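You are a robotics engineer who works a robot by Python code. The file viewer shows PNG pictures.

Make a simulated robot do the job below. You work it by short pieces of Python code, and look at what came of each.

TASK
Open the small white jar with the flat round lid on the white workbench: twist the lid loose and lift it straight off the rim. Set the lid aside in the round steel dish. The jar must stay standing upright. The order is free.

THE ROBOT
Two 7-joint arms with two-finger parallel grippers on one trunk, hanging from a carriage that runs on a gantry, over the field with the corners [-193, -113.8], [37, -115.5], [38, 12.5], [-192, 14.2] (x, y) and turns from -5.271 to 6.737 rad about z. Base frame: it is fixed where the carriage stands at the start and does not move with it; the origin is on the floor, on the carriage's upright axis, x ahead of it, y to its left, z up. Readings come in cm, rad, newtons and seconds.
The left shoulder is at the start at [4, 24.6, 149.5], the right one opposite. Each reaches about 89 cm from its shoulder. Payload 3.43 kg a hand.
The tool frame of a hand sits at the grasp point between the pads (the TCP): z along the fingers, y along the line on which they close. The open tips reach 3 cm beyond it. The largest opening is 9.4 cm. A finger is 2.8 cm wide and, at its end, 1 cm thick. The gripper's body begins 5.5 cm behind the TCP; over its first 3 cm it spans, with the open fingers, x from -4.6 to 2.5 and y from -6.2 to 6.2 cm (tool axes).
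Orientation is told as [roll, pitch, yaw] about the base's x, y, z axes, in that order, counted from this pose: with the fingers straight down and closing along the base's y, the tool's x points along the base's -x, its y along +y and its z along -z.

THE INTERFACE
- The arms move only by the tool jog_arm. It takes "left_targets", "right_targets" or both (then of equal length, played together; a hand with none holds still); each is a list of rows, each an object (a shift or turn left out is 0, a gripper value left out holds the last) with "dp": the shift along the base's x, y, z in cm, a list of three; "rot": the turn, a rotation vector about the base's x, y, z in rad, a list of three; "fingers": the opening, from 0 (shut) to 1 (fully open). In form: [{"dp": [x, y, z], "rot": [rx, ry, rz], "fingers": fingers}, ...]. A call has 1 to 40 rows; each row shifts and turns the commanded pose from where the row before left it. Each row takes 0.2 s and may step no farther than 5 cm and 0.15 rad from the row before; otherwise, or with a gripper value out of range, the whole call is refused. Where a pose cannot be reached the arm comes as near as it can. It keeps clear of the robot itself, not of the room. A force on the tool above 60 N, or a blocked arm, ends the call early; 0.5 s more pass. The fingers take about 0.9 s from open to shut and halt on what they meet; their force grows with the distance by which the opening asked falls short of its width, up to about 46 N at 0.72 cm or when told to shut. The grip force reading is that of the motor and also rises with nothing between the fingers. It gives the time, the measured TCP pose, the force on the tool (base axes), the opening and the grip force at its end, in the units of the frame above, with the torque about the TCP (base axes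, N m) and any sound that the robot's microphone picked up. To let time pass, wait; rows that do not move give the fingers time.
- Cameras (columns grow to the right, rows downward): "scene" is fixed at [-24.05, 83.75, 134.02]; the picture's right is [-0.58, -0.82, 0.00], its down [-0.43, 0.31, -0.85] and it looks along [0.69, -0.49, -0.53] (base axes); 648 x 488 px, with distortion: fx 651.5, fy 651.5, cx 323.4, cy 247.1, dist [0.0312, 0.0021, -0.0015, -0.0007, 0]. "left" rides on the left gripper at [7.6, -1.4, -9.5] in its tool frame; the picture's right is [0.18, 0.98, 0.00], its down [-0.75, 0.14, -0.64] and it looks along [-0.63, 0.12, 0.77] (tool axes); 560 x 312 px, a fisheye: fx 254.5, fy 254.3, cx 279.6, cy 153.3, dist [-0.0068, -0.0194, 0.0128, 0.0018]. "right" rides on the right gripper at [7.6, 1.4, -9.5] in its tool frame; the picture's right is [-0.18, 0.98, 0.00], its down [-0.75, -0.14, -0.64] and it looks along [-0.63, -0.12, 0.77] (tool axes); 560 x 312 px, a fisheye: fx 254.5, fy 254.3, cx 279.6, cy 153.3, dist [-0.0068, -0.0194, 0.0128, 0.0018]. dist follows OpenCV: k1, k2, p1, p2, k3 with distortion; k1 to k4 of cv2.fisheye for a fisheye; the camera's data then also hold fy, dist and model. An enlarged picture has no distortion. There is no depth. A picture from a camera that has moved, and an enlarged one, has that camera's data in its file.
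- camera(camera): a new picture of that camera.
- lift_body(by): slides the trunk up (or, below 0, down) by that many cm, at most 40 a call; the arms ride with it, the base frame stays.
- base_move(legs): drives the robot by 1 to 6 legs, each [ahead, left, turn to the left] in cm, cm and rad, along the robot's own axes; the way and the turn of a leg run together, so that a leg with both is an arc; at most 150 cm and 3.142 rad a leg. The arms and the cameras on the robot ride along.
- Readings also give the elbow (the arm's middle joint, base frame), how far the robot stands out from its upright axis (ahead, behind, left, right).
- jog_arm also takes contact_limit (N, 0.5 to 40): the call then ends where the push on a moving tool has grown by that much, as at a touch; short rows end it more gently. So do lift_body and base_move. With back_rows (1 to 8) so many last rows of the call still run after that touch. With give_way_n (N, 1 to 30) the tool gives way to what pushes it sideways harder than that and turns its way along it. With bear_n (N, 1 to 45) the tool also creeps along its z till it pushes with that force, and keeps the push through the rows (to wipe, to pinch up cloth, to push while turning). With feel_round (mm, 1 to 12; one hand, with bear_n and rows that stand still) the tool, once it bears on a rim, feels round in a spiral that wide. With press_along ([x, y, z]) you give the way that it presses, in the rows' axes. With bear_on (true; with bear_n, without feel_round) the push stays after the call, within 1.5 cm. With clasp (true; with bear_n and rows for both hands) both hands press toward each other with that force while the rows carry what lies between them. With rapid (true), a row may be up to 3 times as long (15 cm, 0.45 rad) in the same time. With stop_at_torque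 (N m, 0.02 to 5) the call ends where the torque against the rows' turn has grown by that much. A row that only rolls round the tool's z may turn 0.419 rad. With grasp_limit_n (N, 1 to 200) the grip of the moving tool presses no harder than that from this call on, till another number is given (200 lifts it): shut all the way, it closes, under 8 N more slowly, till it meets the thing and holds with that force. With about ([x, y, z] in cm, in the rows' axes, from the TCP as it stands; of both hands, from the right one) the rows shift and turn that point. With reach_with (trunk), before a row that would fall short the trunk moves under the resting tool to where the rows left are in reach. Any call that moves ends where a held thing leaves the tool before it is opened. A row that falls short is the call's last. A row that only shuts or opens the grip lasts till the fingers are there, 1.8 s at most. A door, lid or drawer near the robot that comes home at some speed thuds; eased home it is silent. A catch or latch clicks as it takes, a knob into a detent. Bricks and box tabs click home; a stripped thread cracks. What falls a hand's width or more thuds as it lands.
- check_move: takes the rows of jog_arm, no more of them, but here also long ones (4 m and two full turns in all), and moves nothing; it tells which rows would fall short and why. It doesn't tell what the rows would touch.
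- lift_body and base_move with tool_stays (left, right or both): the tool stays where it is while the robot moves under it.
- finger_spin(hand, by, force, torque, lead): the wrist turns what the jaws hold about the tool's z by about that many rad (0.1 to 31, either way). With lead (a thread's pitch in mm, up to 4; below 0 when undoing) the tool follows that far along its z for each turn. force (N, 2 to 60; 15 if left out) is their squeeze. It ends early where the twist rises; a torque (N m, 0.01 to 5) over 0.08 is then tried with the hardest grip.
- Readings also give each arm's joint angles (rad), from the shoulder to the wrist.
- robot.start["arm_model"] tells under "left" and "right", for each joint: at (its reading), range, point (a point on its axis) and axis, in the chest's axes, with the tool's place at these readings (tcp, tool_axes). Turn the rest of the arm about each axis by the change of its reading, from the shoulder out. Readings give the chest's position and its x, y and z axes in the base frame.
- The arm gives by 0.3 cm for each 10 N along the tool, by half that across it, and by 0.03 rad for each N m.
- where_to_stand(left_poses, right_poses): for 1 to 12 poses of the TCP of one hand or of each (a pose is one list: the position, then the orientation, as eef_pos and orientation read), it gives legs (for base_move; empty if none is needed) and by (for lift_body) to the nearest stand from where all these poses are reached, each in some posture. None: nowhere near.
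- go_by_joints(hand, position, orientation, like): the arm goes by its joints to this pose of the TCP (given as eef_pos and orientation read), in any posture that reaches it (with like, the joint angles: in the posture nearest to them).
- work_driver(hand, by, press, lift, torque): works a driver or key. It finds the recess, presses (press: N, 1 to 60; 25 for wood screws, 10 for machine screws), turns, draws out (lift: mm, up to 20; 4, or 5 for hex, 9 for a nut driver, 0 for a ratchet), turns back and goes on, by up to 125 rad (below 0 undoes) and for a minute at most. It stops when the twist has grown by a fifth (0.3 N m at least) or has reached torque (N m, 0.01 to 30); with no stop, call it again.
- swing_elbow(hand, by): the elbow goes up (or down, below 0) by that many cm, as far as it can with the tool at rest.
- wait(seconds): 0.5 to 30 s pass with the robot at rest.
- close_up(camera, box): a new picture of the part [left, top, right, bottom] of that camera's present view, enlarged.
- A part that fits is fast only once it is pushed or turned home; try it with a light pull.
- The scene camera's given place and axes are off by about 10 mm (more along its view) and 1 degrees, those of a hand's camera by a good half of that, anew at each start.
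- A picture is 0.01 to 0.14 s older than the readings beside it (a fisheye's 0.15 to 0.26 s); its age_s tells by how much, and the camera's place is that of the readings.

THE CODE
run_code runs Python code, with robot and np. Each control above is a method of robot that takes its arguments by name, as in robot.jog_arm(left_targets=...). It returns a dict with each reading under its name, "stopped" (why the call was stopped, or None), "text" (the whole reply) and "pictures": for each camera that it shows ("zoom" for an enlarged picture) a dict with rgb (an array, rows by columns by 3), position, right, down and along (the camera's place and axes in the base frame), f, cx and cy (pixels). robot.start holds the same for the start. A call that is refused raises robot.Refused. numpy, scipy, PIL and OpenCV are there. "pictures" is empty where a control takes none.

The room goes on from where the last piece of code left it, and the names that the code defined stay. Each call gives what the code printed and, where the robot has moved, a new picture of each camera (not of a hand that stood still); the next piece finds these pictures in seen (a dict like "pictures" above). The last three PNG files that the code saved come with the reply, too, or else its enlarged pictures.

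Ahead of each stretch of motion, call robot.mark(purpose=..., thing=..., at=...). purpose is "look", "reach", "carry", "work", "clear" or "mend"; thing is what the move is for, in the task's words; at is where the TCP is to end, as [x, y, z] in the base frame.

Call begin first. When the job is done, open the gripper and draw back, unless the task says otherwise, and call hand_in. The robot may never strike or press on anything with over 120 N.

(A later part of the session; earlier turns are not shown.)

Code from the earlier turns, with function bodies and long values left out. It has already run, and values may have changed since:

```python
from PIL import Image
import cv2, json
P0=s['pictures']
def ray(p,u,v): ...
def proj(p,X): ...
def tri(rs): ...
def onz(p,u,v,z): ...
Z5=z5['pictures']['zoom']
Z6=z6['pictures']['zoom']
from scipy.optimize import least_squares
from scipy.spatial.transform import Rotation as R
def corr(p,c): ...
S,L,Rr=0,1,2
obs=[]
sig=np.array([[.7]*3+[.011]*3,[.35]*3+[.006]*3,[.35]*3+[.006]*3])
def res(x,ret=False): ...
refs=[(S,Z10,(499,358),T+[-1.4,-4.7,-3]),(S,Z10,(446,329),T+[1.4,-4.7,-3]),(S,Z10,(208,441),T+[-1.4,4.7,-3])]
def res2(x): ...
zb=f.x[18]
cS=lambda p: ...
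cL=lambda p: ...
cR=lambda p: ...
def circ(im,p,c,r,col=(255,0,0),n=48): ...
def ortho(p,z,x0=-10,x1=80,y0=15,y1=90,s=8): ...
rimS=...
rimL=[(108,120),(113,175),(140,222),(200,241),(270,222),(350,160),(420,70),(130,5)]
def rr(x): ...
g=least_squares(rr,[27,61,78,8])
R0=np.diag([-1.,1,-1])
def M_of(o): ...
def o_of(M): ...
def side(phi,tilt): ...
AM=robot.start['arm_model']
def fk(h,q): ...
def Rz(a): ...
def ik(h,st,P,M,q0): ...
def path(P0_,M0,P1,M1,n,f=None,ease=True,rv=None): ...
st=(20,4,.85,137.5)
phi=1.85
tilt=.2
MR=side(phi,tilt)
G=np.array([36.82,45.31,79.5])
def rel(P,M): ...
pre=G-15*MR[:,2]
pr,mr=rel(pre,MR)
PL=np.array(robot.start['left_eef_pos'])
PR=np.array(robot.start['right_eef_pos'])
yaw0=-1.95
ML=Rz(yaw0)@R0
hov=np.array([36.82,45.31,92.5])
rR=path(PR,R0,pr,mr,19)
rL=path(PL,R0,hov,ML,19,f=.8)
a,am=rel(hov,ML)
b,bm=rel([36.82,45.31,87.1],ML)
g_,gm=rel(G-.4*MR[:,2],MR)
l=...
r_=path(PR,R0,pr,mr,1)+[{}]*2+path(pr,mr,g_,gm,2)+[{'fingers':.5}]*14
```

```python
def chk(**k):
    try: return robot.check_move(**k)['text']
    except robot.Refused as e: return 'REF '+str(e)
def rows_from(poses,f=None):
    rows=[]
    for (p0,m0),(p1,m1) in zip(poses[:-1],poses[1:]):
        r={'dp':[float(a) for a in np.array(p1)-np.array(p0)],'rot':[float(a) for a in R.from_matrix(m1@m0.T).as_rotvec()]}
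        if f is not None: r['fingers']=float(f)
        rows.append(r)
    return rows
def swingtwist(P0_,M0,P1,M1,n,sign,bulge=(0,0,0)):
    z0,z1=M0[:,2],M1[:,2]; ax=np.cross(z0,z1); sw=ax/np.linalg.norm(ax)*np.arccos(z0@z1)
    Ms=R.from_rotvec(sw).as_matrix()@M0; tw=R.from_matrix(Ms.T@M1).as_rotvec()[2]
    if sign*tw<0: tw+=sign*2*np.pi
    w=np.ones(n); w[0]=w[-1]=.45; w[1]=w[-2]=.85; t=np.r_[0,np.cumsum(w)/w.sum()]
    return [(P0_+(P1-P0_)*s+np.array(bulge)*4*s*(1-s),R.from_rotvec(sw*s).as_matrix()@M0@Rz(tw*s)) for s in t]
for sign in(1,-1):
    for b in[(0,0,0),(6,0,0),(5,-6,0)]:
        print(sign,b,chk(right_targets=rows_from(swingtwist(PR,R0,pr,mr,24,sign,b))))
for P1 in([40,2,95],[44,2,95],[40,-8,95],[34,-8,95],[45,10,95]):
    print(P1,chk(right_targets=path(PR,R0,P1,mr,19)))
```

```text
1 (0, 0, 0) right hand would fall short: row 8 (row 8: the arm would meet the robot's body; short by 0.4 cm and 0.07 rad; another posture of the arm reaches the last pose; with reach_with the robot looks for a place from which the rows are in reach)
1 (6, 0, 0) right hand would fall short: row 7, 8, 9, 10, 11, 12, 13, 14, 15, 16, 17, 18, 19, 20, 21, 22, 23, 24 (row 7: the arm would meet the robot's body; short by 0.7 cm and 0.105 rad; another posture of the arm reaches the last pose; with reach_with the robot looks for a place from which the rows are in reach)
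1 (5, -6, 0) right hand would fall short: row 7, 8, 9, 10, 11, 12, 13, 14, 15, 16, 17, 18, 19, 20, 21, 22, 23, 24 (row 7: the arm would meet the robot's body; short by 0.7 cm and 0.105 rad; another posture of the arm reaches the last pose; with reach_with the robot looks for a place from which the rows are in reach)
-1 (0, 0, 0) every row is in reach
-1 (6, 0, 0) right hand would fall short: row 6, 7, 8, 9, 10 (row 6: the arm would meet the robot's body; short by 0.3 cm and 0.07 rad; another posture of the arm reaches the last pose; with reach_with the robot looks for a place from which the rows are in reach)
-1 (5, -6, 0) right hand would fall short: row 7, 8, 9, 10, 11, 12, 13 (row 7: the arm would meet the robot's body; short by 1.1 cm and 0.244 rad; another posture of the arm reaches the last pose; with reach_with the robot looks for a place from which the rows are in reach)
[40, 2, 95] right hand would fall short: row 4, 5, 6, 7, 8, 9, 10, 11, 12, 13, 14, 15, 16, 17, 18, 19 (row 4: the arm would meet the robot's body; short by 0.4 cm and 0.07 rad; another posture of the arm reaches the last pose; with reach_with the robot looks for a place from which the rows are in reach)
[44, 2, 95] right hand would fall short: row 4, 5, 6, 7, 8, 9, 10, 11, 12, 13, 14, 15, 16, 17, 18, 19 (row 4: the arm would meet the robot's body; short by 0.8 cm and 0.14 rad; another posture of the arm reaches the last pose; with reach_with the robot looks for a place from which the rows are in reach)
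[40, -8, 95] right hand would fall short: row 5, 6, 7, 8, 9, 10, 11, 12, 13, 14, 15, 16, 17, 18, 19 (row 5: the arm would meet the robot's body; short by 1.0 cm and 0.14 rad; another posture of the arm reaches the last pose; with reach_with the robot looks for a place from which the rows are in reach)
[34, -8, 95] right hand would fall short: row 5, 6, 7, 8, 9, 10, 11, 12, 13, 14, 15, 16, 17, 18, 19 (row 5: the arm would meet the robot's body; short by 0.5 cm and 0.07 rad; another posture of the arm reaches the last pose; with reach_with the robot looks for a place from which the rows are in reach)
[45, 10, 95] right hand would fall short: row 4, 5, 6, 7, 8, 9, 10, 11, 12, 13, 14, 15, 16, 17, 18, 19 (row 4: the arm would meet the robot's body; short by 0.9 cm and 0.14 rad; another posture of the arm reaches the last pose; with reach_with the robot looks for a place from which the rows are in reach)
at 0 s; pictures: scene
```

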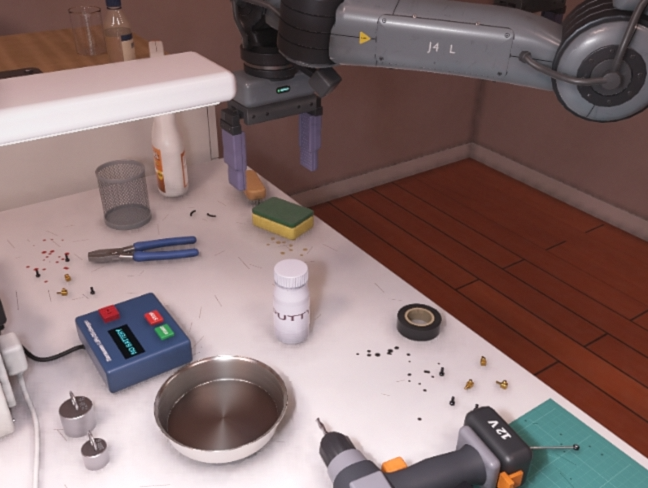

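```python
def short(t): return t.split('; another')[0].replace('hand would fall short','').replace('the arm would meet','meet')[:170]
def st2(P0_,M0,P1,M1,n,sign,bulge=(0,0,0),ps=1,pt=1,pp=1):
    z0,z1=M0[:,2],M1[:,2]; ax=np.cross(z0,z1); sw=ax/np.linalg.norm(ax)*np.arccos(z0@z1)
    Ms=R.from_rotvec(sw).as_matrix()@M0; tw=R.from_matrix(Ms.T@M1).as_rotvec()[2]
    if sign*tw<0: tw+=sign*2*np.pi
    w=np.ones(n); w[0]=w[-1]=.45; w[1]=w[-2]=.85; t=np.r_[0,np.cumsum(w)/w.sum()]
    g=lambda s,a: s+(a-1)*s*(1-s)
    return [(P0_+(P1-P0_)*g(s,pp)+np.array(bulge)*4*s*(1-s),R.from_rotvec(sw*g(s,ps)).as_matrix()@M0@Rz(tw*g(s,pt))) for s in t]
for sign in(1,-1):
  for kw in[dict(pp=1.8),dict(ps=.2),dict(ps=1.8),dict(pt=.2),dict(pt=1.8),dict(bulge=(-4,0,0)),dict(bulge=(0,-5,0)),dict(bulge=(0,0,-4))]:
    print(sign,kw,short(chk(right_targets=rows_from(st2(PR,R0,pr,mr,24,sign,**kw)))))
print('twist only',short(chk(right_targets=path(PR,R0,PR,R0,20,rv=[0,0,-2]))))
```

```text
1 {'pp': 1.8} right : row 8 (row 8: meet the robot's body; short by 0.7 cm and 0.087 rad
1 {'ps': 0.2} right : row 12 (row 12: meet the robot's body; short by 0.4 cm and 0.07 rad
1 {'ps': 1.8} every row is in reach
1 {'pt': 0.2} right : row 8 (row 8: meet the robot's body; short by 0.3 cm and 0.052 rad
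1 {'pt': 1.8} right : row 8 (row 8: meet the robot's body; short by 0.5 cm and 0.105 rad
1 {'bulge': (-4, 0, 0)} right : row 9 (row 9: meet the robot's body; short by 0.6 cm and 0.087 rad
1 {'bulge': (0, -5, 0)} right : row 8, 9, 10, 11, 12, 13, 14, 15, 16, 17, 18, 19, 20, 21, 22, 23, 24 (row 8: meet the robot's body; short by 0.7 cm and 0.105 rad
1 {'bulge': (0, 0, -4)} every row is in reach
-1 {'pp': 1.8} every row is in reach
-1 {'ps': 0.2} right : row 4, 5, 6, 7, 8, 9, 10, 11, 12 (row 4: meet the robot's body; short by 0.5 cm and 0.14 rad
-1 {'ps': 1.8} every row is in reach
-1 {'pt': 0.2} every row is in reach
-1 {'pt': 1.8} right : row 3, 4, 5, 6, 7 (row 3: meet the robot's body; short by 0.3 cm and 0.14 rad
-1 {'bulge': (-4, 0, 0)} every row is in reach
-1 {'bulge': (0, -5, 0)} right : row 7, 8, 9, 10 (row 7: meet the robot's body; short by 0.3 cm and 0.07 rad
-1 {'bulge': (0, 0, -4)} every row is in reach
twist only every row is in reach
at 0 s; pictures: scene
```

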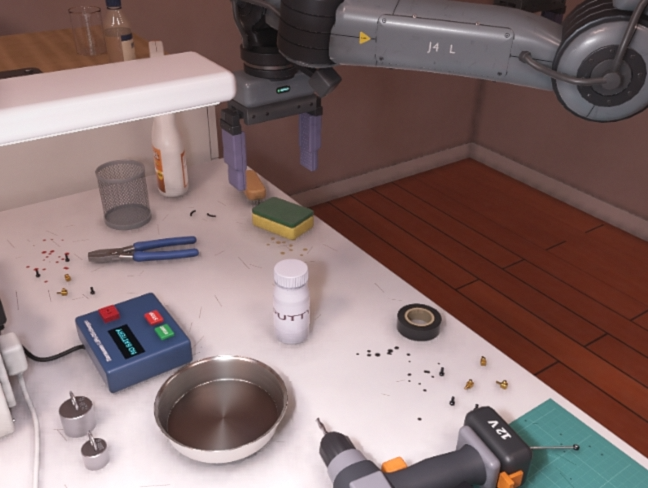

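```python
yaw0=-2.0; ML=Rz(yaw0)@R0
hov=np.array([36.82,45.31,92.0])
a,am=rel(hov,ML); b,bm=rel([36.82,45.31,87.1],ML); g_,gm=rel(G-.4*MR[:,2],MR)
for sign in(1,-1):
    n=18
    r_=rows_from(st2(PR,R0,pr,mr,n,sign,ps=1.8,pp=1.6))+path(pr,mr,g_,gm,3)+[{'fingers':.5}]*19
    c=b+[0,0,3.5]; d,_=rel([28.5,59,85],ML); e_,_=rel([27.4,60.8,77.8],ML)
    l=path(PL,R0,a,am,n,f=.8)+[{}]*3+path(a,am,b,bm,1)+path(b,bm,b+[0,0,.3],bm,14,rv=[0,0,5.3],f=.48,ease=False)+path(b,bm,c,bm,1)+path(c,bm,d,bm,2)+path(d,bm,e_,bm,1)
    print(sign,len(l),len(r_),chk(left_targets=l,right_targets=r_))
rR=rows_from(st2(PR,R0,pr,mr,20,1,ps=1.8,pp=1.6)); print([round(float(np.linalg.norm(r['rot'])),3) for r in rR])
rL=path(PL,R0,hov,ML,20,f=.8)
print(chk(left_targets=rL,right_targets=rR))
```

```text
1 40 40 right hand would fall short: row 4 (row 4: the arm would meet the robot's body; short by 0.3 cm and 0.052 rad; another posture of the arm reaches the last pose; with reach_with the robot looks for a place from which the rows are in reach)
-1 40 40 every row is in reach
[0.079, 0.146, 0.167, 0.163, 0.158, 0.154, 0.15, 0.146, 0.142, 0.138, 0.135, 0.132, 0.129, 0.126, 0.124, 0.122, 0.12, 0.118, 0.099, 0.052]
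right hand would fall short: row 5 (row 5: the arm would meet the robot's body; short by 0.9 cm and 0.157 rad; another posture of the arm reaches the last pose; with reach_with the robot looks for a place from which the rows are in reach)
at 0 s; pictures: scene
```

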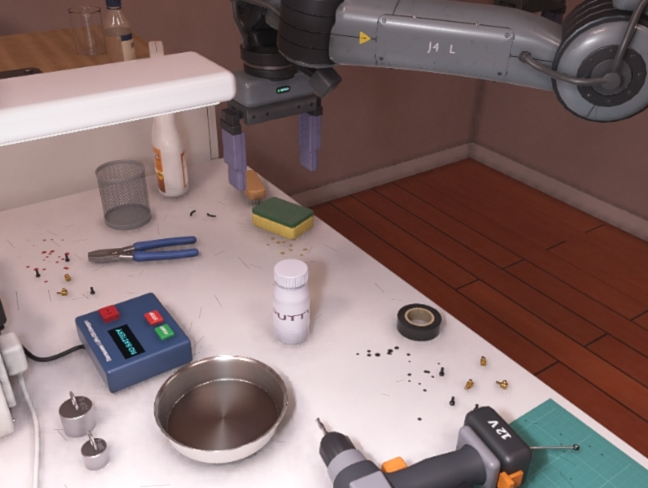

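```python
from scipy.spatial.transform import Slerp
def resample(poses,n,lin=30.):
    P=np.array([p for p,m in poses]); Rs=R.from_matrix([m for p,m in poses])
    d=np.hypot(np.linalg.norm(np.diff(P,axis=0),axis=1)/lin,(Rs[1:]*Rs[:-1].inv()).magnitude())+1e-9
    s=np.r_[0,np.cumsum(d)]; s/=s[-1]
    w=np.ones(n); w[0]=w[-1]=.45; w[1]=w[-2]=.85; t=np.clip(np.r_[0,np.cumsum(w)/w.sum()],0,1)
    Ms=Slerp(s,Rs)(t).as_matrix()
    return [(np.array([np.interp(x,s,P[:,k]) for k in range(3)]),M) for x,M in zip(t,Ms)]
for n in(20,21,22):
  for kw in[dict(ps=1.8),dict(ps=1.8,bulge=(0,2,-4)),dict(ps=1.4,bulge=(0,3,-4)),dict(ps=1.8,bulge=(0,5,-2)),dict(ps=1.4,bulge=(-2,3,-3)),dict(ps=1.8,pt=.5,bulge=(0,3,-2))]:
    rR=rows_from(resample(st2(PR,R0,pr,mr,60,1,**kw),n))
    print(n,kw,round(max(np.linalg.norm(r['rot']) for r in rR),3),short(chk(right_targets=rR,left_targets=path(PL,R0,hov,ML,n,f=.8))))
```

```text
20 {'ps': 1.8} 0.14 every row is in reach
20 {'ps': 1.8, 'bulge': (0, 2, -4)} 0.142 right : row 5 (row 5: meet the robot's body; short by 0.4 cm and 0.035 rad
20 {'ps': 1.4, 'bulge': (0, 3, -4)} 0.14 right : row 6 (row 6: meet the robot's body; short by 0.9 cm and 0.105 rad
20 {'ps': 1.8, 'bulge': (0, 5, -2)} 0.141 every row is in reach
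20 {'ps': 1.4, 'bulge': (-2, 3, -3)} 0.139 right : row 6 (row 6: meet the robot's body; short by 0.4 cm and 0.052 rad
20 {'ps': 1.8, 'pt': 0.5, 'bulge': (0, 3, -2)} 0.146 right : row 5 (row 5: meet the robot's body; short by 1.0 cm and 0.122 rad
21 {'ps': 1.8} 0.133 right : row 6 (row 6: meet the robot's body; short by 0.6 cm and 0.14 rad
21 {'ps': 1.8, 'bulge': (0, 2, -4)} 0.135 right : row 6 (row 6: meet the robot's body; short by 1.0 cm and 0.14 rad
21 {'ps': 1.4, 'bulge': (0, 3, -4)} 0.133 right : row 6 (row 6: meet the robot's body; short by 0.5 cm and 0.052 rad
21 {'ps': 1.8, 'bulge': (0, 5, -2)} 0.134 right : row 6 (row 6: meet the robot's body; short by 1.0 cm and 0.14 rad
21 {'ps': 1.4, 'bulge': (-2, 3, -3)} 0.132 right : row 7 (row 7: meet the robot's body; short by 1.0 cm and 0.122 rad
21 {'ps': 1.8, 'pt': 0.5, 'bulge': (0, 3, -2)} 0.138 right : row 5 (row 5: meet the robot's body; short by 0.8 cm and 0.105 rad
22 {'ps': 1.8} 0.127 right : row 6 (row 6: meet the robot's body; short by 0.5 cm and 0.105 rad
22 {'ps': 1.8, 'bulge': (0, 2, -4)} 0.128 right : row 6 (row 6: meet the robot's body; short by 0.9 cm and 0.105 rad
22 {'ps': 1.4, 'bulge': (0, 3, -4)} 0.126 right : row 6 (row 6: meet the robot's body; short by 0.3 cm and 0.035 rad
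22 {'ps': 1.8, 'bulge': (0, 5, -2)} 0.128 right : row 6 (row 6: meet the robot's body; short by 0.8 cm and 0.105 rad
22 {'ps': 1.4, 'bulge': (-2, 3, -3)} 0.126 right : row 7 (row 7: meet the robot's body; short by 0.8 cm and 0.105 rad
22 {'ps': 1.8, 'pt': 0.5, 'bulge': (0, 3, -2)} 0.132 right : row 5 (row 5: meet the robot's body; short by 0.5 cm and 0.07 rad
at 0 s; pictures: scene
```

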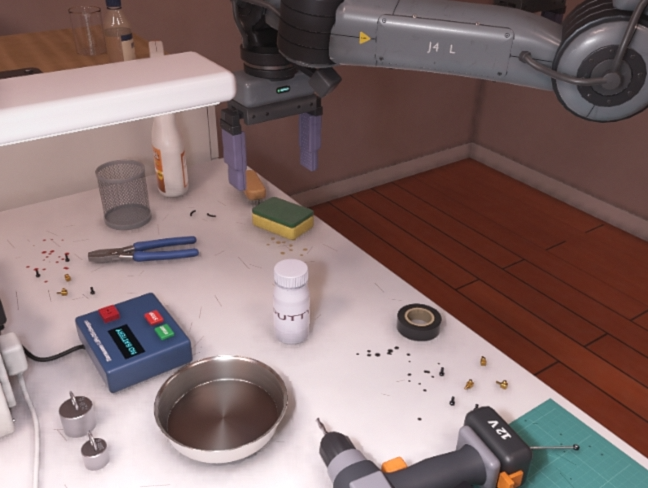

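```python
for sign,ns in((1,(21,22,24)),(-1,(32,33,35))):
  for kw in[dict(ps=1.8),dict(ps=2,pt=0,pp=1.6),dict(ps=2,pt=0,pp=.6),dict(ps=2,pt=.3,pp=1.5,bulge=(-3,0,0))]:
    for n in ns:
        rR=rows_from(resample(st2(PR,R0,pr,mr,60,sign,**kw),n))
        print(sign,n,kw,round(max(np.linalg.norm(r['rot']) for r in rR),3),short(chk(right_targets=rR,left_targets=path(PL,R0,hov,ML,n,f=.8))))
```

```text
1 21 {'ps': 1.8} 0.133 right : row 6 (row 6: meet the robot's body; short by 0.6 cm and 0.14 rad
1 22 {'ps': 1.8} 0.127 right : row 6 (row 6: meet the robot's body; short by 0.5 cm and 0.105 rad
1 24 {'ps': 1.8} 0.116 every row is in reach
1 21 {'ps': 2, 'pt': 0, 'pp': 1.6} 0.149 right : row 4 (row 4: meet the robot's body; short by 0.4 cm and 0.052 rad
1 22 {'ps': 2, 'pt': 0, 'pp': 1.6} 0.142 every row is in reach
1 24 {'ps': 2, 'pt': 0, 'pp': 1.6} 0.129 right : row 5 (row 5: meet the robot's body; short by 0.9 cm and 0.105 rad
1 21 {'ps': 2, 'pt': 0, 'pp': 0.6} 0.148 right : row 4, 5, 6, 7, 8, 9, 10, 11, 12, 13, 14, 15, 16, 17, 18, 19, 20, 21 (row 4: meet the robot's body; short by 0.3 cm and 0.07 rad
1 22 {'ps': 2, 'pt': 0, 'pp': 0.6} 0.14 right : row 5, 6, 7, 8, 9, 10, 11, 12, 13, 14, 15, 16, 17, 18, 19, 20, 21, 22 (row 5: meet the robot's body; short by 0.7 cm and 0.14 rad
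1 24 {'ps': 2, 'pt': 0, 'pp': 0.6} 0.128 right : row 5, 6, 7, 8, 9, 10, 11, 12, 13, 14, 15, 16, 17, 18, 19, 20, 21, 22, 23, 24 (row 5: meet the robot's body; short by 0.6 cm and 0.122 rad
1 21 {'ps': 2, 'pt': 0.3, 'pp': 1.5, 'bulge': (-3, 0, 0)} 0.144 right : row 5 (row 5: meet the robot's body; short by 1.0 cm and 0.105 rad
1 22 {'ps': 2, 'pt': 0.3, 'pp': 1.5, 'bulge': (-3, 0, 0)} 0.137 right : row 5 (row 5: meet the robot's body; short by 0.8 cm and 0.087 rad
1 24 {'ps': 2, 'pt': 0.3, 'pp': 1.5, 'bulge': (-3, 0, 0)} 0.125 every row is in reach
-1 32 {'ps': 1.8} 0.144 every row is in reach
-1 33 {'ps': 1.8} 0.139 every row is in reach
-1 35 {'ps': 1.8} 0.131 every row is in reach
-1 32 {'ps': 2, 'pt': 0, 'pp': 1.6} 0.155 every row is in reach
-1 33 {'ps': 2, 'pt': 0, 'pp': 1.6} 0.15 every row is in reach
-1 35 {'ps': 2, 'pt': 0, 'pp': 1.6} 0.141 right : row 5 (row 5: meet the robot's body; short by 1.0 cm and 0.14 rad
-1 32 {'ps': 2, 'pt': 0, 'pp': 0.6} 0.154 right : row 4, 5, 6, 7, 8, 9, 10 (row 4: meet the robot's body; short by 0.3 cm and 0.07 rad
-1 33 {'ps': 2, 'pt': 0, 'pp': 0.6} 0.149 right : row 4, 5, 6 (row 4: meet the robot's body; short by 0.2 cm and 0.052 rad
-1 35 {'ps': 2, 'pt': 0, 'pp': 0.6} 0.14 right : row 5, 6, 7 (row 5: meet the robot's body; short by 0.6 cm and 0.14 rad
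-1 32 {'ps': 2, 'pt': 0.3, 'pp': 1.5, 'bulge': (-3, 0, 0)} 0.151 every row is in reach
-1 33 {'ps': 2, 'pt': 0.3, 'pp': 1.5, 'bulge': (-3, 0, 0)} 0.146 every row is in reach
-1 35 {'ps': 2, 'pt': 0.3, 'pp': 1.5, 'bulge': (-3, 0, 0)} 0.137 every row is in reach
at 0 s; pictures: scene
```

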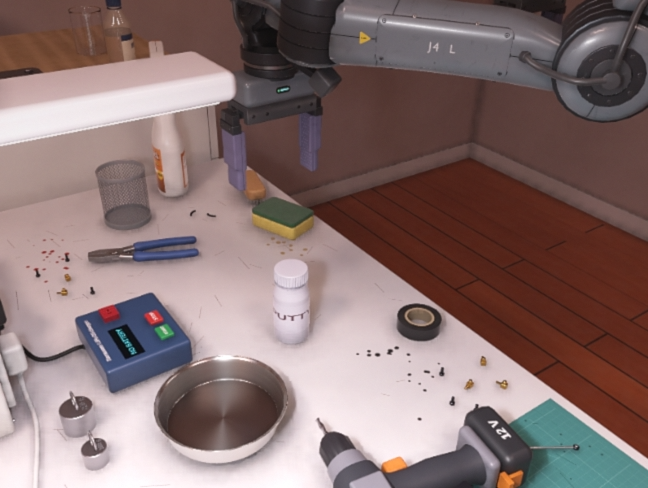

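```python
n=32
rR=rows_from(resample(st2(PR,R0,pr,mr,60,-1,ps=1.8),n)); rL=path(PL,R0,hov,ML,n,f=.8)
robot.mark(purpose='reach',thing='small white jar and its lid',at=[float(x) for x in hov])
o=robot.jog_arm(left_targets=rL,right_targets=rR); print(o['text'])
```

```text
time_s: 6.9
left_eef_pos: [36.89, 45.12, 92.02]
left_orientation: [0.0, -0.001, -1.997]
left_contact_force: [0.3, -0.1, 0.3]
left_moment: [-0.03, 0.01, 0.04]
left_grip_width: 7.51
left_grasp_force: 0.1
left_joint angles: [0.04, 0.202, 0.588, 1.37, -1.22, -1.415, -1.384]
left_elbow: [7.89, 33.2, 116.64]
right_eef_pos: [34.23, 2.37, 94.48]
right_orientation: [-0.01, 1.369, -2.153]
right_contact_force: [0.0, -0.5, 0.6]
right_moment: [-0.01, 0.0, 0.02]
right_grip_width: 9.39
right_grasp_force: 0.0
right_joint angles: [-0.003, 0.464, -1.025, 1.466, 0.026, 0.295, -2.89]
right_elbow: [5.45, -37.1, 118.21]
left joints allow a turn about the tool's z of: [2.443, -6.283]
right joints allow a turn about the tool's z of: [4.887, -0.873]
trunk travel left (down, up): [-64.8, 13.3]
robot x, y, heading: [-0.04, -0.05, -0.002]
stands out: [42.4, 9.4, 55.3, 45.7]
chest position: [0.04, 0.04, 149.5]
chest axes: [[1.0, 0.0, 0.0001], [0.0, 1.0, 0.0], [-0.0001, 0.0, 1.0]]
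at 7 s; pictures: scene, right, left
```

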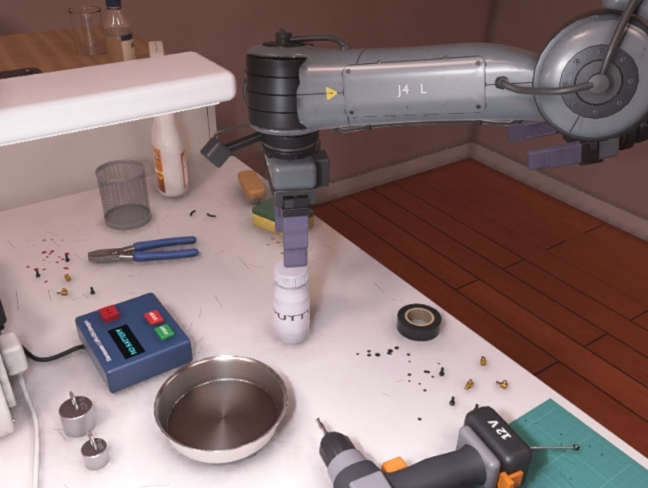

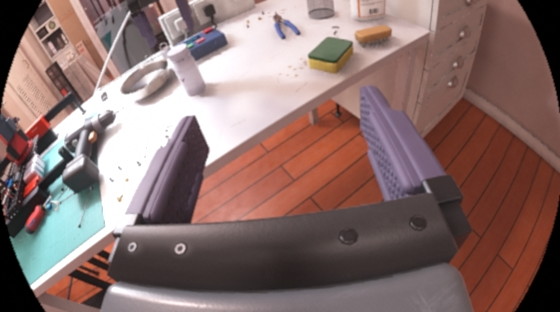

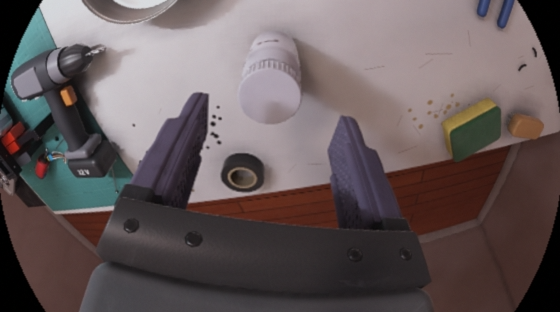

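```python
P1=dict(seen); o1=o
ZL1=robot.close_up(camera='left',box=[190,15,370,195])['pictures']['zoom']
robot.mark(purpose='reach',thing='small white jar',at=[float(pre[0]),float(pre[1]),94.5])
o=robot.base_move(legs=[[20.5,-4.7,0.85]],tool_stays='left'); print(o['text'])
```

```text
time_s: 14.3
left_eef_pos: [36.95, 45.09, 91.99]
left_orientation: [-0.005, 0.0, -1.999]
left_contact_force: [0.0, 0.1, 0.2]
left_moment: [-0.01, 0.01, -0.05]
left_grip_width: 7.51
left_grasp_force: 0.1
left_joint angles: [0.168, 0.089, -0.218, 1.368, -1.136, -1.44, -1.511]
left_elbow: [8.06, 31.37, 116.69]
right_eef_pos: [40.86, 31.08, 94.24]
right_orientation: [-0.007, 1.368, -1.302]
right_contact_force: [0.0, -0.4, 1.1]
right_moment: [-0.02, 0.01, 0.0]
right_grip_width: 9.39
right_grasp_force: 0.2
right_joint angles: [0.009, 0.469, -1.045, 1.464, 0.044, 0.295, -2.876]
right_elbow: [52.01, -16.15, 118.11]
trunk travel left (down, up): [-64.8, 13.3]
robot x, y, heading: [20.13, 4.27, 0.848]
stands out: [51.8, 9.4, 33.1, 45.9]
chest position: [19.89, 4.0, 149.57]
chest axes: [[0.6616, 0.7499, -0.0001], [-0.7499, 0.6616, -0.0001], [0.0, 0.0002, 1.0]]
at 14 s; pictures: scene, right, 103_zoom.png
```

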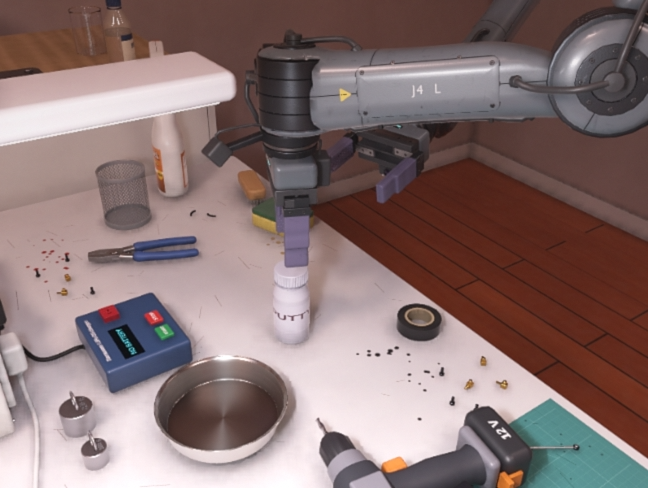

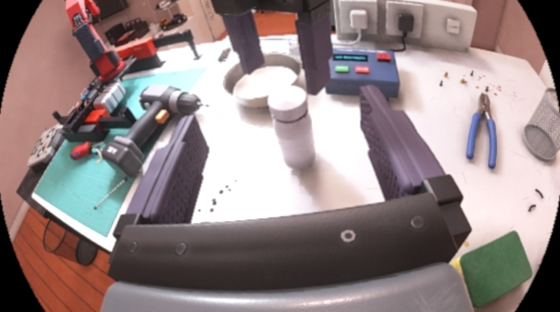

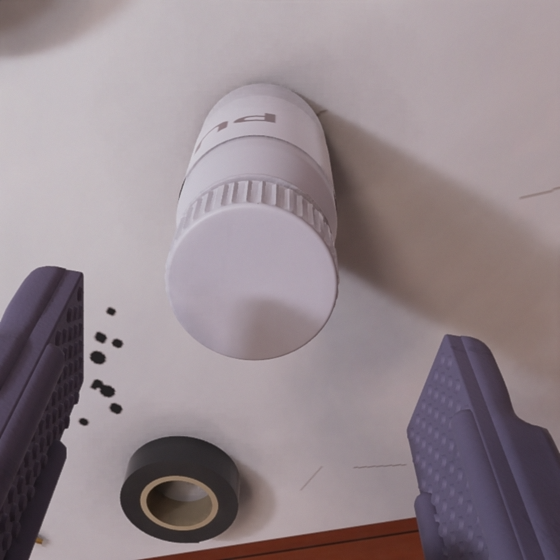

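```python
P2=dict(seen); o2=o
ZR2=robot.close_up(camera='right',box=[185,25,385,225])['pictures']['zoom']
robot.mark(purpose='reach',thing='small white jar',at=[40.9,31.1,82.3])
o=robot.lift_body(by=-12,tool_stays='left'); print(o['text']); o3=o
ZR3=robot.close_up(camera='right',box=[170,0,390,170])['pictures']['zoom']
```

```text
time_s: 15.9
left_eef_pos: [36.94, 45.11, 92.0]
left_orientation: [-0.005, 0.0, -2.001]
left_contact_force: [-0.7, -0.8, -0.7]
left_moment: [-0.01, 0.0, 0.01]
left_grip_width: 7.51
left_grasp_force: 0.1
left_joint angles: [0.122, -0.166, 0.11, 1.511, -1.319, -1.758, -1.621]
left_elbow: [12.67, 25.31, 111.58]
left hand out of reach, approached as far as the arm can: row 1
right_eef_pos: [40.8, 31.15, 89.06]
right_orientation: [-0.007, 1.368, -1.302]
right_contact_force: [0.0, -0.1, 0.0]
right_moment: [0.02, -0.01, -0.03]
right_grip_width: 9.39
right_grasp_force: 0.1
right_joint angles: [0.01, 0.468, -1.047, 1.463, 0.045, 0.297, -2.876]
right_elbow: [51.97, -16.62, 112.82]
trunk travel left (down, up): [-59.4, 18.7]
robot x, y, heading: [20.13, 4.27, 0.848]
stands out: [51.8, 9.4, 31.2, 45.8]
chest position: [19.86, 4.14, 144.12]
chest axes: [[0.6615, 0.7499, 0.0], [-0.7499, 0.6615, 0.0001], [0.0001, -0.0001, 1.0]]
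at 16 s; pictures: scene, right, 106_zoom.png, 108_zoom.png
```

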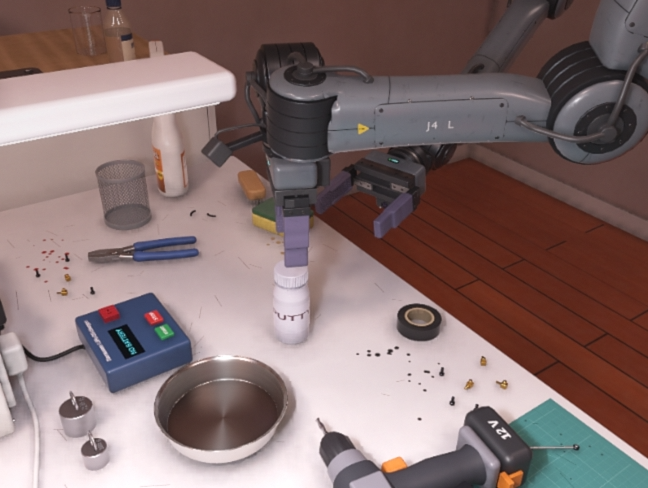

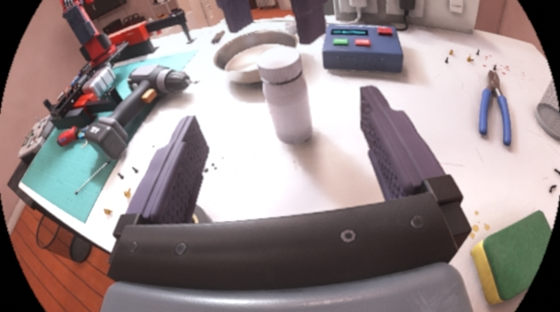

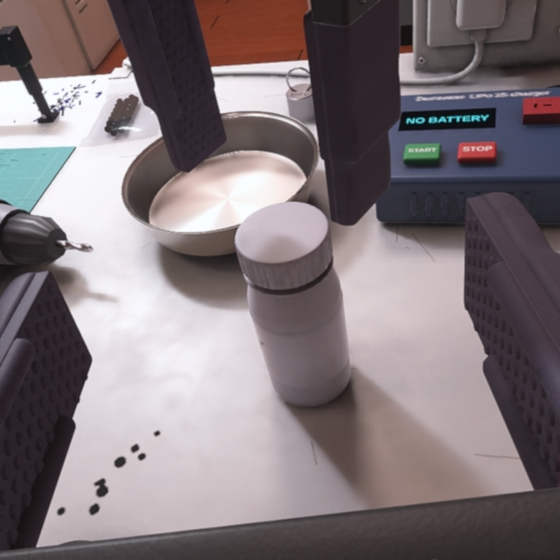

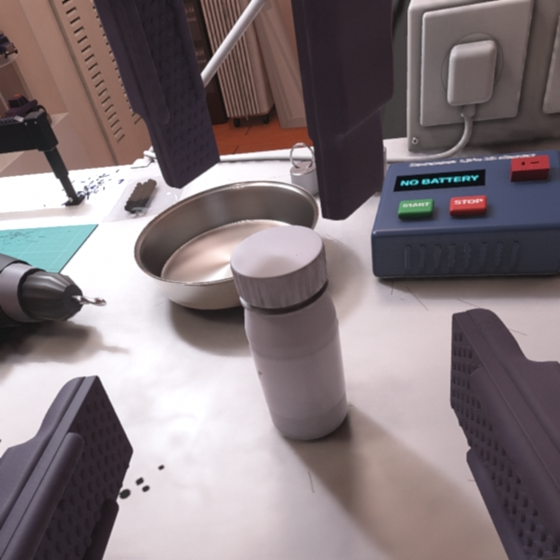

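```python
def corrc(p,c):
    A=np.stack([p['right'],p['down'],p['along']],1)
    return corr(p,np.r_[A@c[:3],A@c[3:]])
import copy
obs2=[(a,list(b)) for a,b in obs]
for i,uv in enumerate([(111,311),(118,343),(100,337),(97,357),(116,408),(84,422)]): obs2[i][1].append((L,ZL1,*uv))
for i,uv in enumerate([(157,433),(142,457),(135,448),(120,462),(94,510),(61,511)]): obs2[i][1].append((Rr,ZR2,*uv))
for i,uv in enumerate([(161,467),(145,488),(140,481),(125,494)]): obs2[i][1].append((Rr,ZR3,*uv))
obs2[-3][1].extend([(Rr,ZR2,421,150),(Rr,ZR3,416,205)]); obs2[-2][1].extend([(Rr,ZR2,477,149),(Rr,ZR3,468,202)])
obs2[-1][1].extend([(Rr,ZR2,282,228),(Rr,ZR3,277,249),(L,ZL1,252,283)])
obs2.append((0,[(S,Z5,415,338),(Rr,ZR2,232,201)]))
def res3(x,ret=False):
    C=x[:18].reshape(3,6); zb=x[18]; r=list((C/sig).ravel()); pts=[]
    for ob,o_ in obs2:
        rs=[ray(corrc(p,C[c]),u,v) for c,p,u,v in o_]
        X,e=tri(rs); pts.append((X,e))
        for oo,d in rs: r+=list(np.cross(X-oo,d)/0.1)
        if ob: r.append((X[2]-zb)/0.1)
    for c,p,uv,X in refs:
        oo,d=ray(corrc(p,C[c]),*uv); r+=list(np.cross(X-oo,d)/0.2)
    return pts if ret else np.array(r)
f=least_squares(res3,np.r_[np.zeros(18),74.4]); C2=f.x[:18].reshape(3,6); zb=f.x[18]
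print(C2,zb,f.cost)
for t in res3(f.x,True)[-4:]: print(t)
J=res3(f.x,True)[-2][0]
cS=lambda p:corrc(p,C2[0]); cL=lambda p:corrc(p,C2[1]); cR=lambda p:corrc(p,C2[2])
ims=[]
for p in(cL(ZL1),cR(ZR3)):
    im=p['rgb'].copy(); circ(im,p,J,2.2); circ(im,p,J-[0,0,1.55],2.25,(0,160,0)); circ(im,p,[J[0],J[1],zb+.3],2.4,(0,0,255)); ims.append(im)
Image.fromarray(np.hstack(ims)).save('a.png')
Pl=np.array(o['left_eef_pos']); Ml=M_of(o['left_orientation']); Pr=np.array(o['right_eef_pos']); Mr=M_of(o['right_orientation'])
Gd=np.array([J[0],J[1],79.5])-.4*MR[:,2]+[0,0,4.9]
for pre_rot in(0,-.6,-1.1):
    l=path(Pl,Ml,Pl,Ml,10,rv=[0,0,pre_rot])+path(Pl,Ml,Pl+[0,0,.3],Ml,14,rv=[0,0,4.3-pre_rot],f=.48,ease=False)+[{'dp':[0,0,1]}]*4
    r_=path(Pr,Mr,Gd,MR,10)+[{'fingers':.5}]*18
    print(pre_rot,chk(left_targets=l,right_targets=r_))
```

```text
[[ 0.31  -0.199  1.456 -0.004  0.001 -0.017]
 [ 0.266 -0.17  -0.035  0.006  0.001 -0.002]
 [ 0.196 -0.027  0.362  0.008 -0.002 -0.003]] 74.53310007258884 18.445475941263947
(array([41.781, 61.574, 79.14 ]), [0.02, 0.05, 0.05, 0.12, 0.07])
(array([45.271, 61.558, 79.153]), [0.08, 0.11, 0.01, 0.07, 0.06])
(array([36.733, 45.398, 85.709]), [0.04, 0.06, 0.05, 0.07, 0.09, 0.03])
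(array([27.468, 60.868, 75.478]), [0.0, 0.0])
0 every row is in reach
-0.6 every row is in reach
-1.1 every row is in reach
at 16 s; pictures: scene, a.png
```

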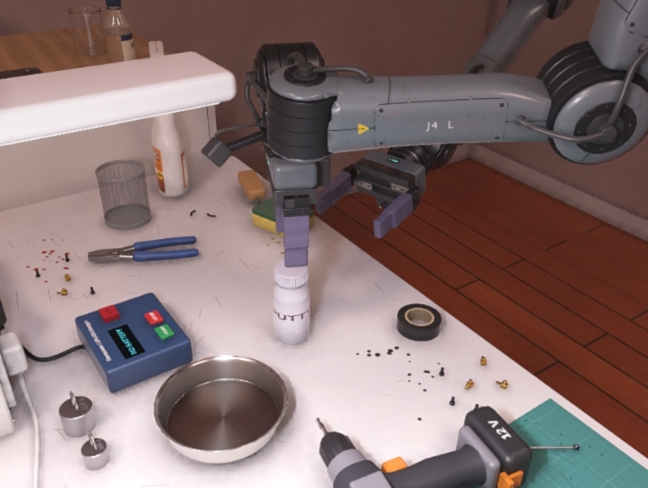

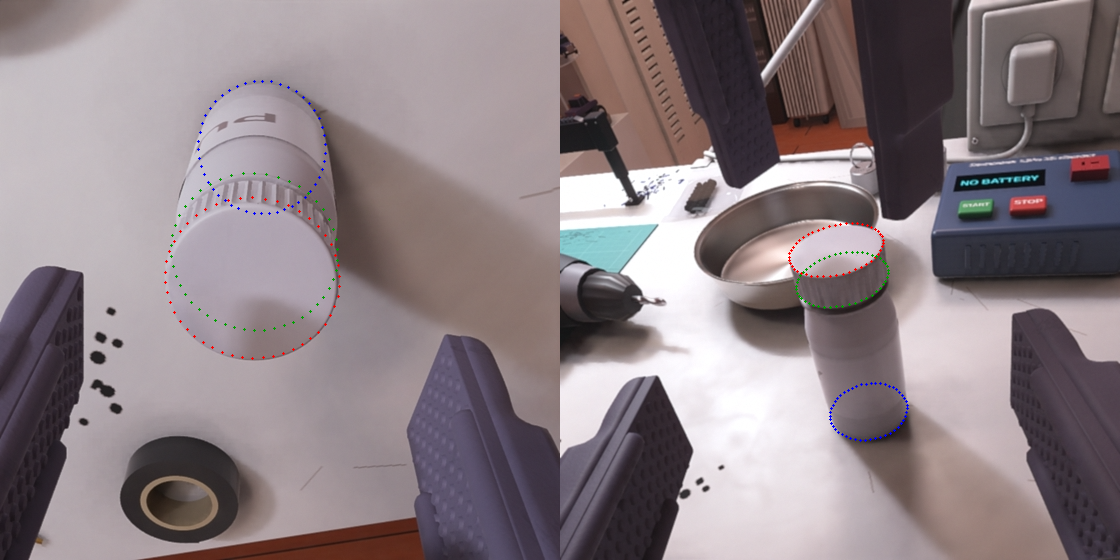

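```python
J=np.array([36.73,45.37,85.67])
def cur(o,h): return np.array(o[h+'_eef_pos']),M_of(o[h+'_orientation'])
GL=np.array([J[0],J[1],87.15]); GR=np.array([J[0],J[1],79.5])-.3*MR[:,2]
robot.mark(purpose='reach',thing='lid of the small white jar',at=[float(x) for x in GL])
o=robot.lift_body(by=-4.5); print(o['text'])
Pl,Ml=cur(o,'left'); Pr,Mr=cur(o,'right')
ML=Rz(-3.1)@R0
l=path(Pl,Ml,GL,ML,10,f=.66); r_=path(Pr,Mr,GR,MR,10,f=.85)
t=chk(left_targets=l,right_targets=r_); print(t)
if o['stopped'] is None and t.startswith('every') and abs(Pl[2]-87.5)<.6:
    robot.mark(purpose='reach',thing='small white jar',at=[float(x) for x in GR])
    o=robot.jog_arm(left_targets=l,right_targets=r_); print(o['text'])
    ZS4=robot.close_up(camera='scene',box=[220,190,420,355])['pictures']['zoom']
    ZR4=robot.close_up(camera='right',box=[150,0,420,250])['pictures']['zoom']
    ZL4=robot.close_up(camera='left',box=[170,20,380,230])['pictures']['zoom']
```

```text
time_s: 17.1
left_eef_pos: [36.85, 45.17, 87.36]
left_orientation: [-0.005, 0.0, -1.999]
left_contact_force: [0.4, 0.3, 0.2]
left_moment: [0.0, 0.02, 0.0]
left_grip_width: 7.51
left_grasp_force: 0.1
left_joint angles: [0.12, -0.168, 0.11, 1.515, -1.316, -1.761, -1.627]
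left_elbow: [12.87, 24.94, 106.79]
right_eef_pos: [40.79, 31.14, 84.64]
right_orientation: [-0.007, 1.368, -1.3]
right_contact_force: [0.1, 0.9, 0.2]
right_moment: [0.0, -0.01, 0.0]
right_grip_width: 9.39
right_grasp_force: 0.0
right_joint angles: [0.01, 0.471, -1.049, 1.466, 0.045, 0.295, -2.875]
right_elbow: [52.04, -16.51, 108.17]
trunk travel left (down, up): [-54.9, 23.2]
robot x, y, heading: [20.13, 4.27, 0.848]
stands out: [51.8, 9.4, 31.2, 45.9]
chest position: [19.92, 4.01, 139.64]
chest axes: [[0.6615, 0.7499, 0.0001], [-0.7499, 0.6615, 0.0001], [0.0, -0.0001, 1.0]]
every row is in reach
time_s: 19.4
left_eef_pos: [36.68, 45.29, 87.25]
left_orientation: [-0.004, -0.002, -3.099]
left_contact_force: [-0.6, -0.1, -0.9]
left_moment: [-0.01, -0.01, 0.02]
left_grip_width: 6.22
left_grasp_force: 0.0
left_joint angles: [0.119, -0.152, 0.099, 1.513, -1.309, -1.742, -2.724]
left_elbow: [12.24, 25.25, 106.74]
right_eef_pos: [36.91, 45.12, 79.43]
right_orientation: [-0.007, 1.37, -1.3]
right_contact_force: [0.6, 0.8, 0.0]
right_moment: [0.02, 0.0, 0.01]
right_grip_width: 7.99
right_grasp_force: 0.0
right_joint angles: [0.319, 0.014, -1.283, 0.766, 0.208, 0.436, -2.688]
right_elbow: [46.76, 0.99, 107.85]
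left joints allow a turn about the tool's z of: [0.349, -6.283]
right joints allow a turn about the tool's z of: [2.443, -1.396]
trunk travel left (down, up): [-54.9, 23.2]
robot x, y, heading: [20.13, 4.27, 0.848]
stands out: [51.1, 9.4, 31.2, 31.1]
chest position: [19.91, 4.01, 139.61]
chest axes: [[0.6615, 0.7499, 0.0], [-0.7499, 0.6615, 0.0001], [0.0001, -0.0001, 1.0]]
at 19 s; pictures: scene, right, left, 117_zoom.png, 118_zoom.png, 119_zoom.png
```

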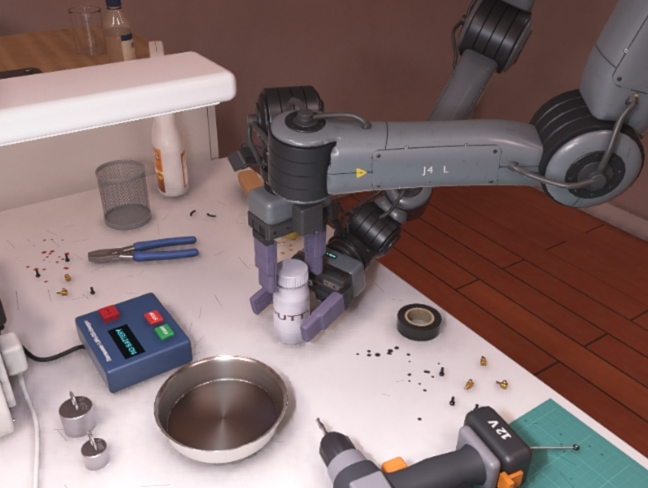

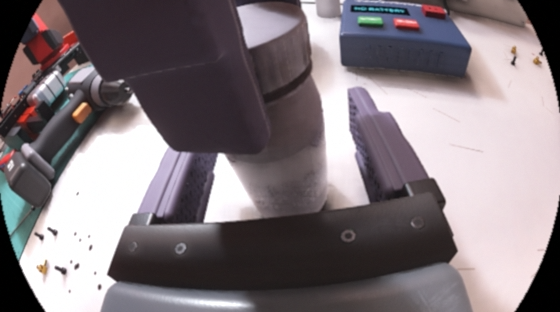

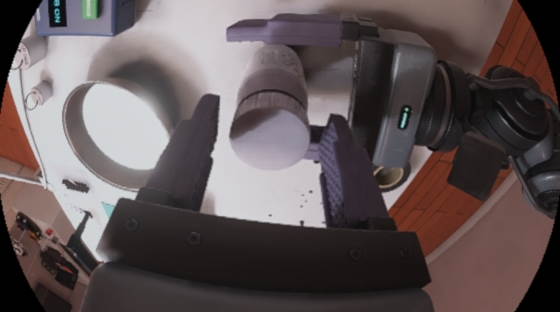

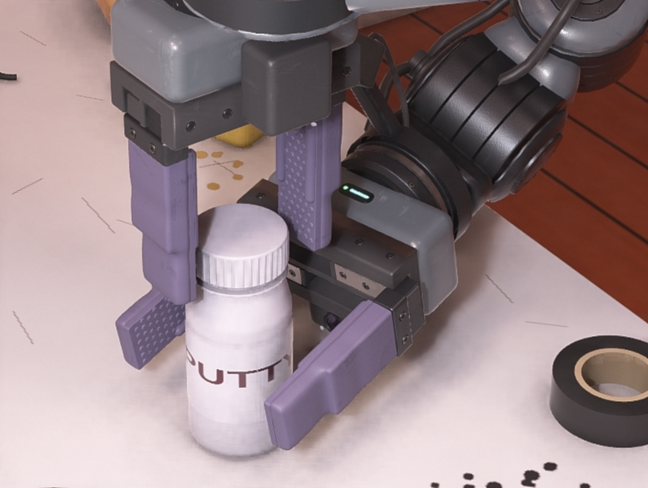

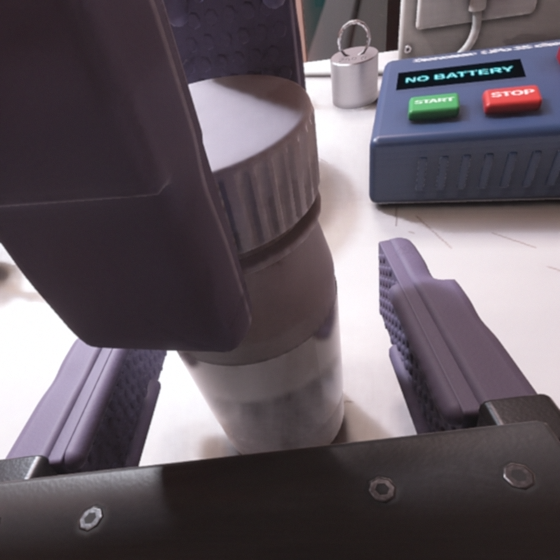

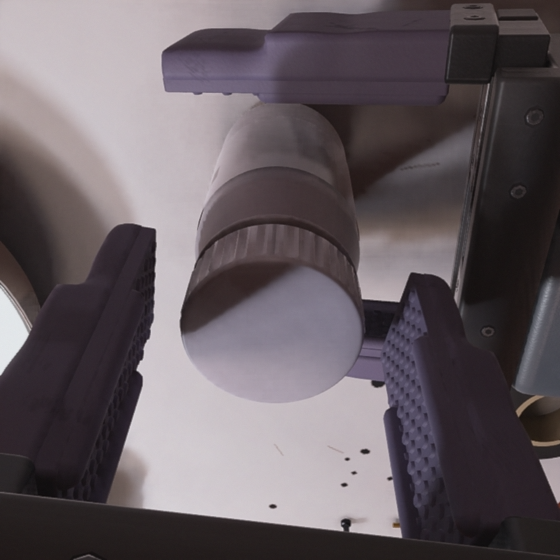

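```python
ims=[]
Pl,Ml=cur(o,'left'); Pr,Mr=cur(o,'right')
for p in(cL(ZL4),cR(ZR4)):
    im=p['rgb'].copy(); circ(im,p,J,2.2); circ(im,p,J-[0,0,1.5],2.25,(0,160,0)); circ(im,p,[J[0],J[1],zb+.3],2.4,(0,0,255))
    for P,M,w in((Pl,Ml,3.11),(Pr,Mr,4.0)):
        for sx in(-1.4,1.4):
            for sy in(-w,w):
                u,v=proj(p,P+M@[sx,sy,3])[0]; cv2.circle(im,(int(u),int(v)),3,(255,255,0),-1)
    ims.append(im)
Image.fromarray(np.hstack(ims)).save('a.png')
print('jar in right tool',Mr.T@(np.array([J[0],J[1],Pr[2]])-Pr),'lid in left tool',Ml.T@(J-Pl))
```

```text
jar in right tool [ 0.058 -0.105  0.284] lid in left tool [ 0.057 -0.071  1.58 ]
at 19 s; pictures: a.png
```

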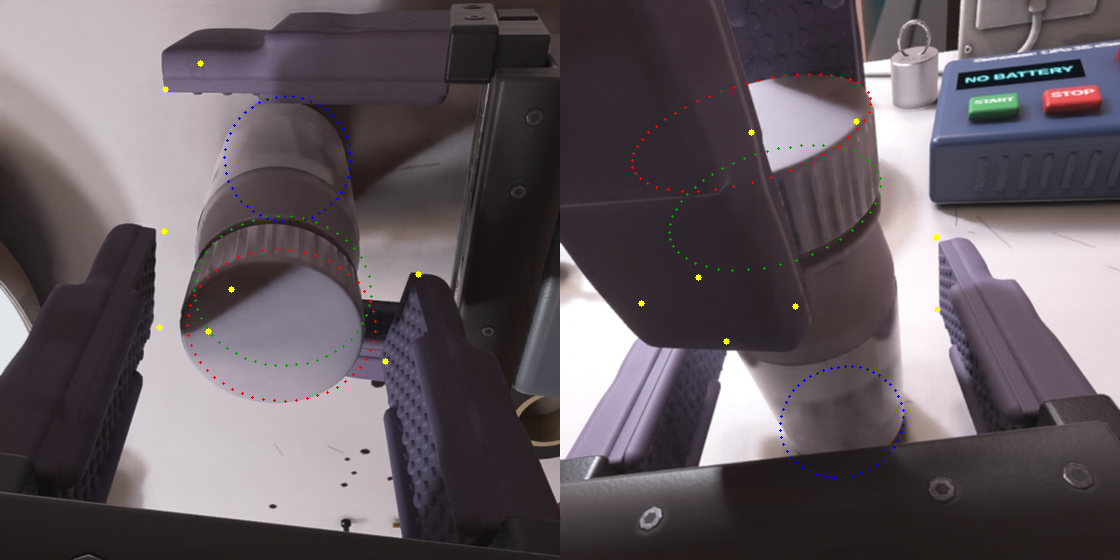

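```python
def brief(o):
    print('t',o['time_s'],'stopped',o['stopped'])
    for h in('left','right'):
        print(h,o[h+'_eef_pos'],o[h+'_orientation'],'F',o[h+'_contact_force'],'M',o[h+'_moment'],'w',o[h+'_grip_width'],'g',o[h+'_grasp_force'],o[h+'_joint angles'])
    known=('time_s','left_','right_','trunk','robot x','stands','chest')
    for ln in o['text'].split('\n'):
        if not ln.startswith(known): print('  ',ln)
robot.mark(purpose='reach',thing='small white jar (hold it steady)',at=[float(x) for x in GR])
o=robot.jog_arm(right_targets=[{'fingers':0}]); brief(o)
if 4.3<o['right_grip_width']<5.3:
    robot.mark(purpose='reach',thing='lid',at=[float(x) for x in GL])
    o=robot.jog_arm(left_targets=[{'fingers':0}]); brief(o)
ZS5=robot.close_up(camera='scene',box=[240,250,350,355])['pictures']['zoom']
```

```text
t 20.8 stopped None
left [36.71, 45.28, 87.26] [-0.004, -0.002, -3.097] F [-0.6, -0.3, 0.7] M [0.01, 0.0, -0.03] w 6.22 g 0.2 [0.119, -0.152, 0.099, 1.513, -1.309, -1.744, -2.723]
right [36.92, 45.1, 79.44] [-0.004, 1.369, -1.296] F [-0.3, 0.4, -0.5] M [-0.01, 0.03, 0.01] w 5.06 g 45.9 [0.319, 0.014, -1.285, 0.768, 0.208, 0.435, -2.688]
   right joints allow a turn about the tool's z of: [2.443, -1.396]
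t 22.1 stopped None
left [36.76, 45.24, 87.2] [-0.001, -0.001, -3.097] F [-0.8, 0.7, 0.2] M [0.03, 0.03, -0.01] w 4.27 g 45.8 [0.12, -0.154, 0.105, 1.511, -1.309, -1.742, -2.726]
right [36.87, 45.05, 79.42] [0.003, 1.369, -1.293] F [-0.3, -1.7, 0.5] M [0.03, -0.07, 0.0] w 5.06 g 45.6 [0.318, 0.016, -1.285, 0.771, 0.209, 0.435, -2.69]
   left joints allow a turn about the tool's z of: [0.349, -6.283]
at 22 s; pictures: scene, right, left, 123_zoom.png
```

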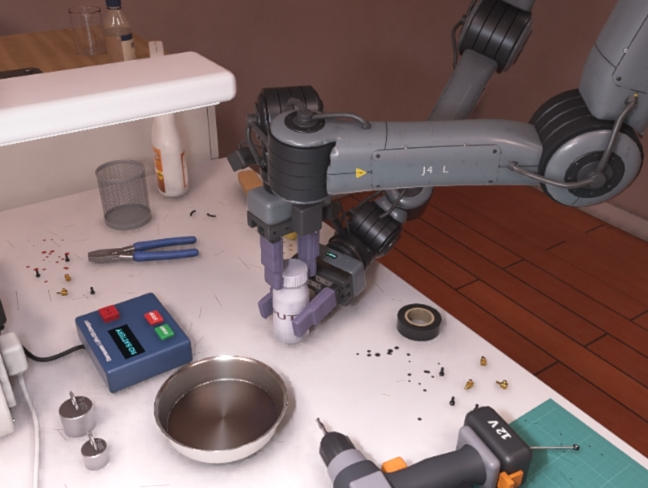

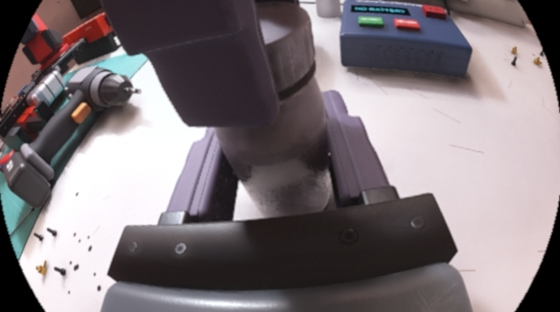

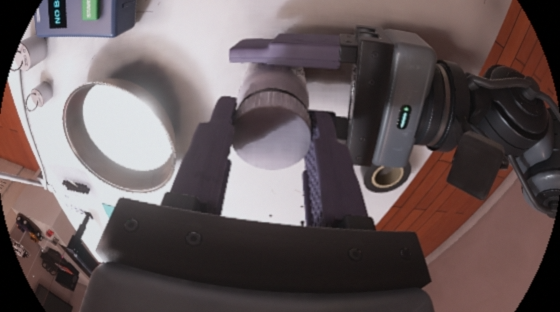

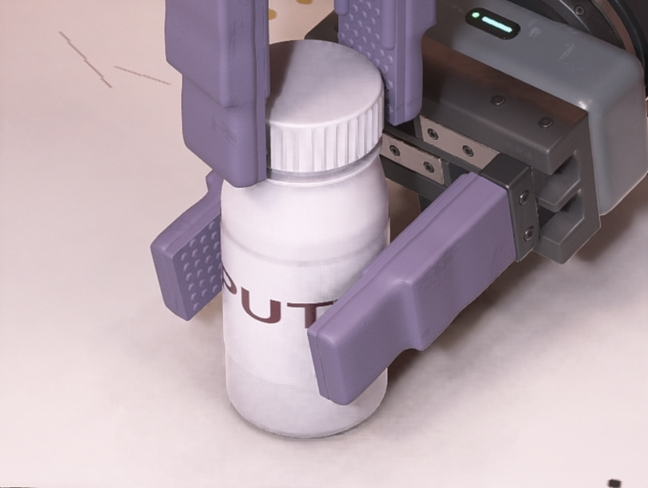

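```python
def turn(angs,pitch=.3): return [{'rot':[0,0,float(a)],'dp':[0,0,float(a*pitch/2/np.pi)]} for a in angs]
rows=turn([.05,.08,.1,.14,.2,.25,.28,.28,.2])
print(chk(left_targets=rows+turn([.3]*13)))
robot.mark(purpose='work',thing='lid (twist it loose)',at=[36.73,45.3,87.4])
o=robot.jog_arm(left_targets=rows,stop_at_torque=2.0); brief(o)
ZS6=robot.close_up(camera='scene',box=[240,250,350,355])['pictures']['zoom']
ZR6=robot.close_up(camera='right',box=[150,0,420,250])['pictures']['zoom']
```

```text
every row is in reach
t 24.3 stopped None
left [36.88, 45.23, 87.36] [-0.002, 0.005, -1.517] F [-1.6, 3.0, 0.6] M [0.06, 0.04, -0.05] w 4.27 g 46.1 [0.023, -0.066, -0.082, 1.637, -0.642, -1.686, -1.641]
right [36.89, 45.02, 79.43] [-0.009, 1.372, -1.301] F [1.6, -2.1, 0.0] M [0.15, 0.08, 0.02] w 5.06 g 45.6 [0.318, 0.016, -1.283, 0.768, 0.209, 0.442, -2.688]
   left joints allow a turn about the tool's z of: [1.92, -6.109]
at 24 s; pictures: scene, left, 127_zoom.png, 128_zoom.png
```

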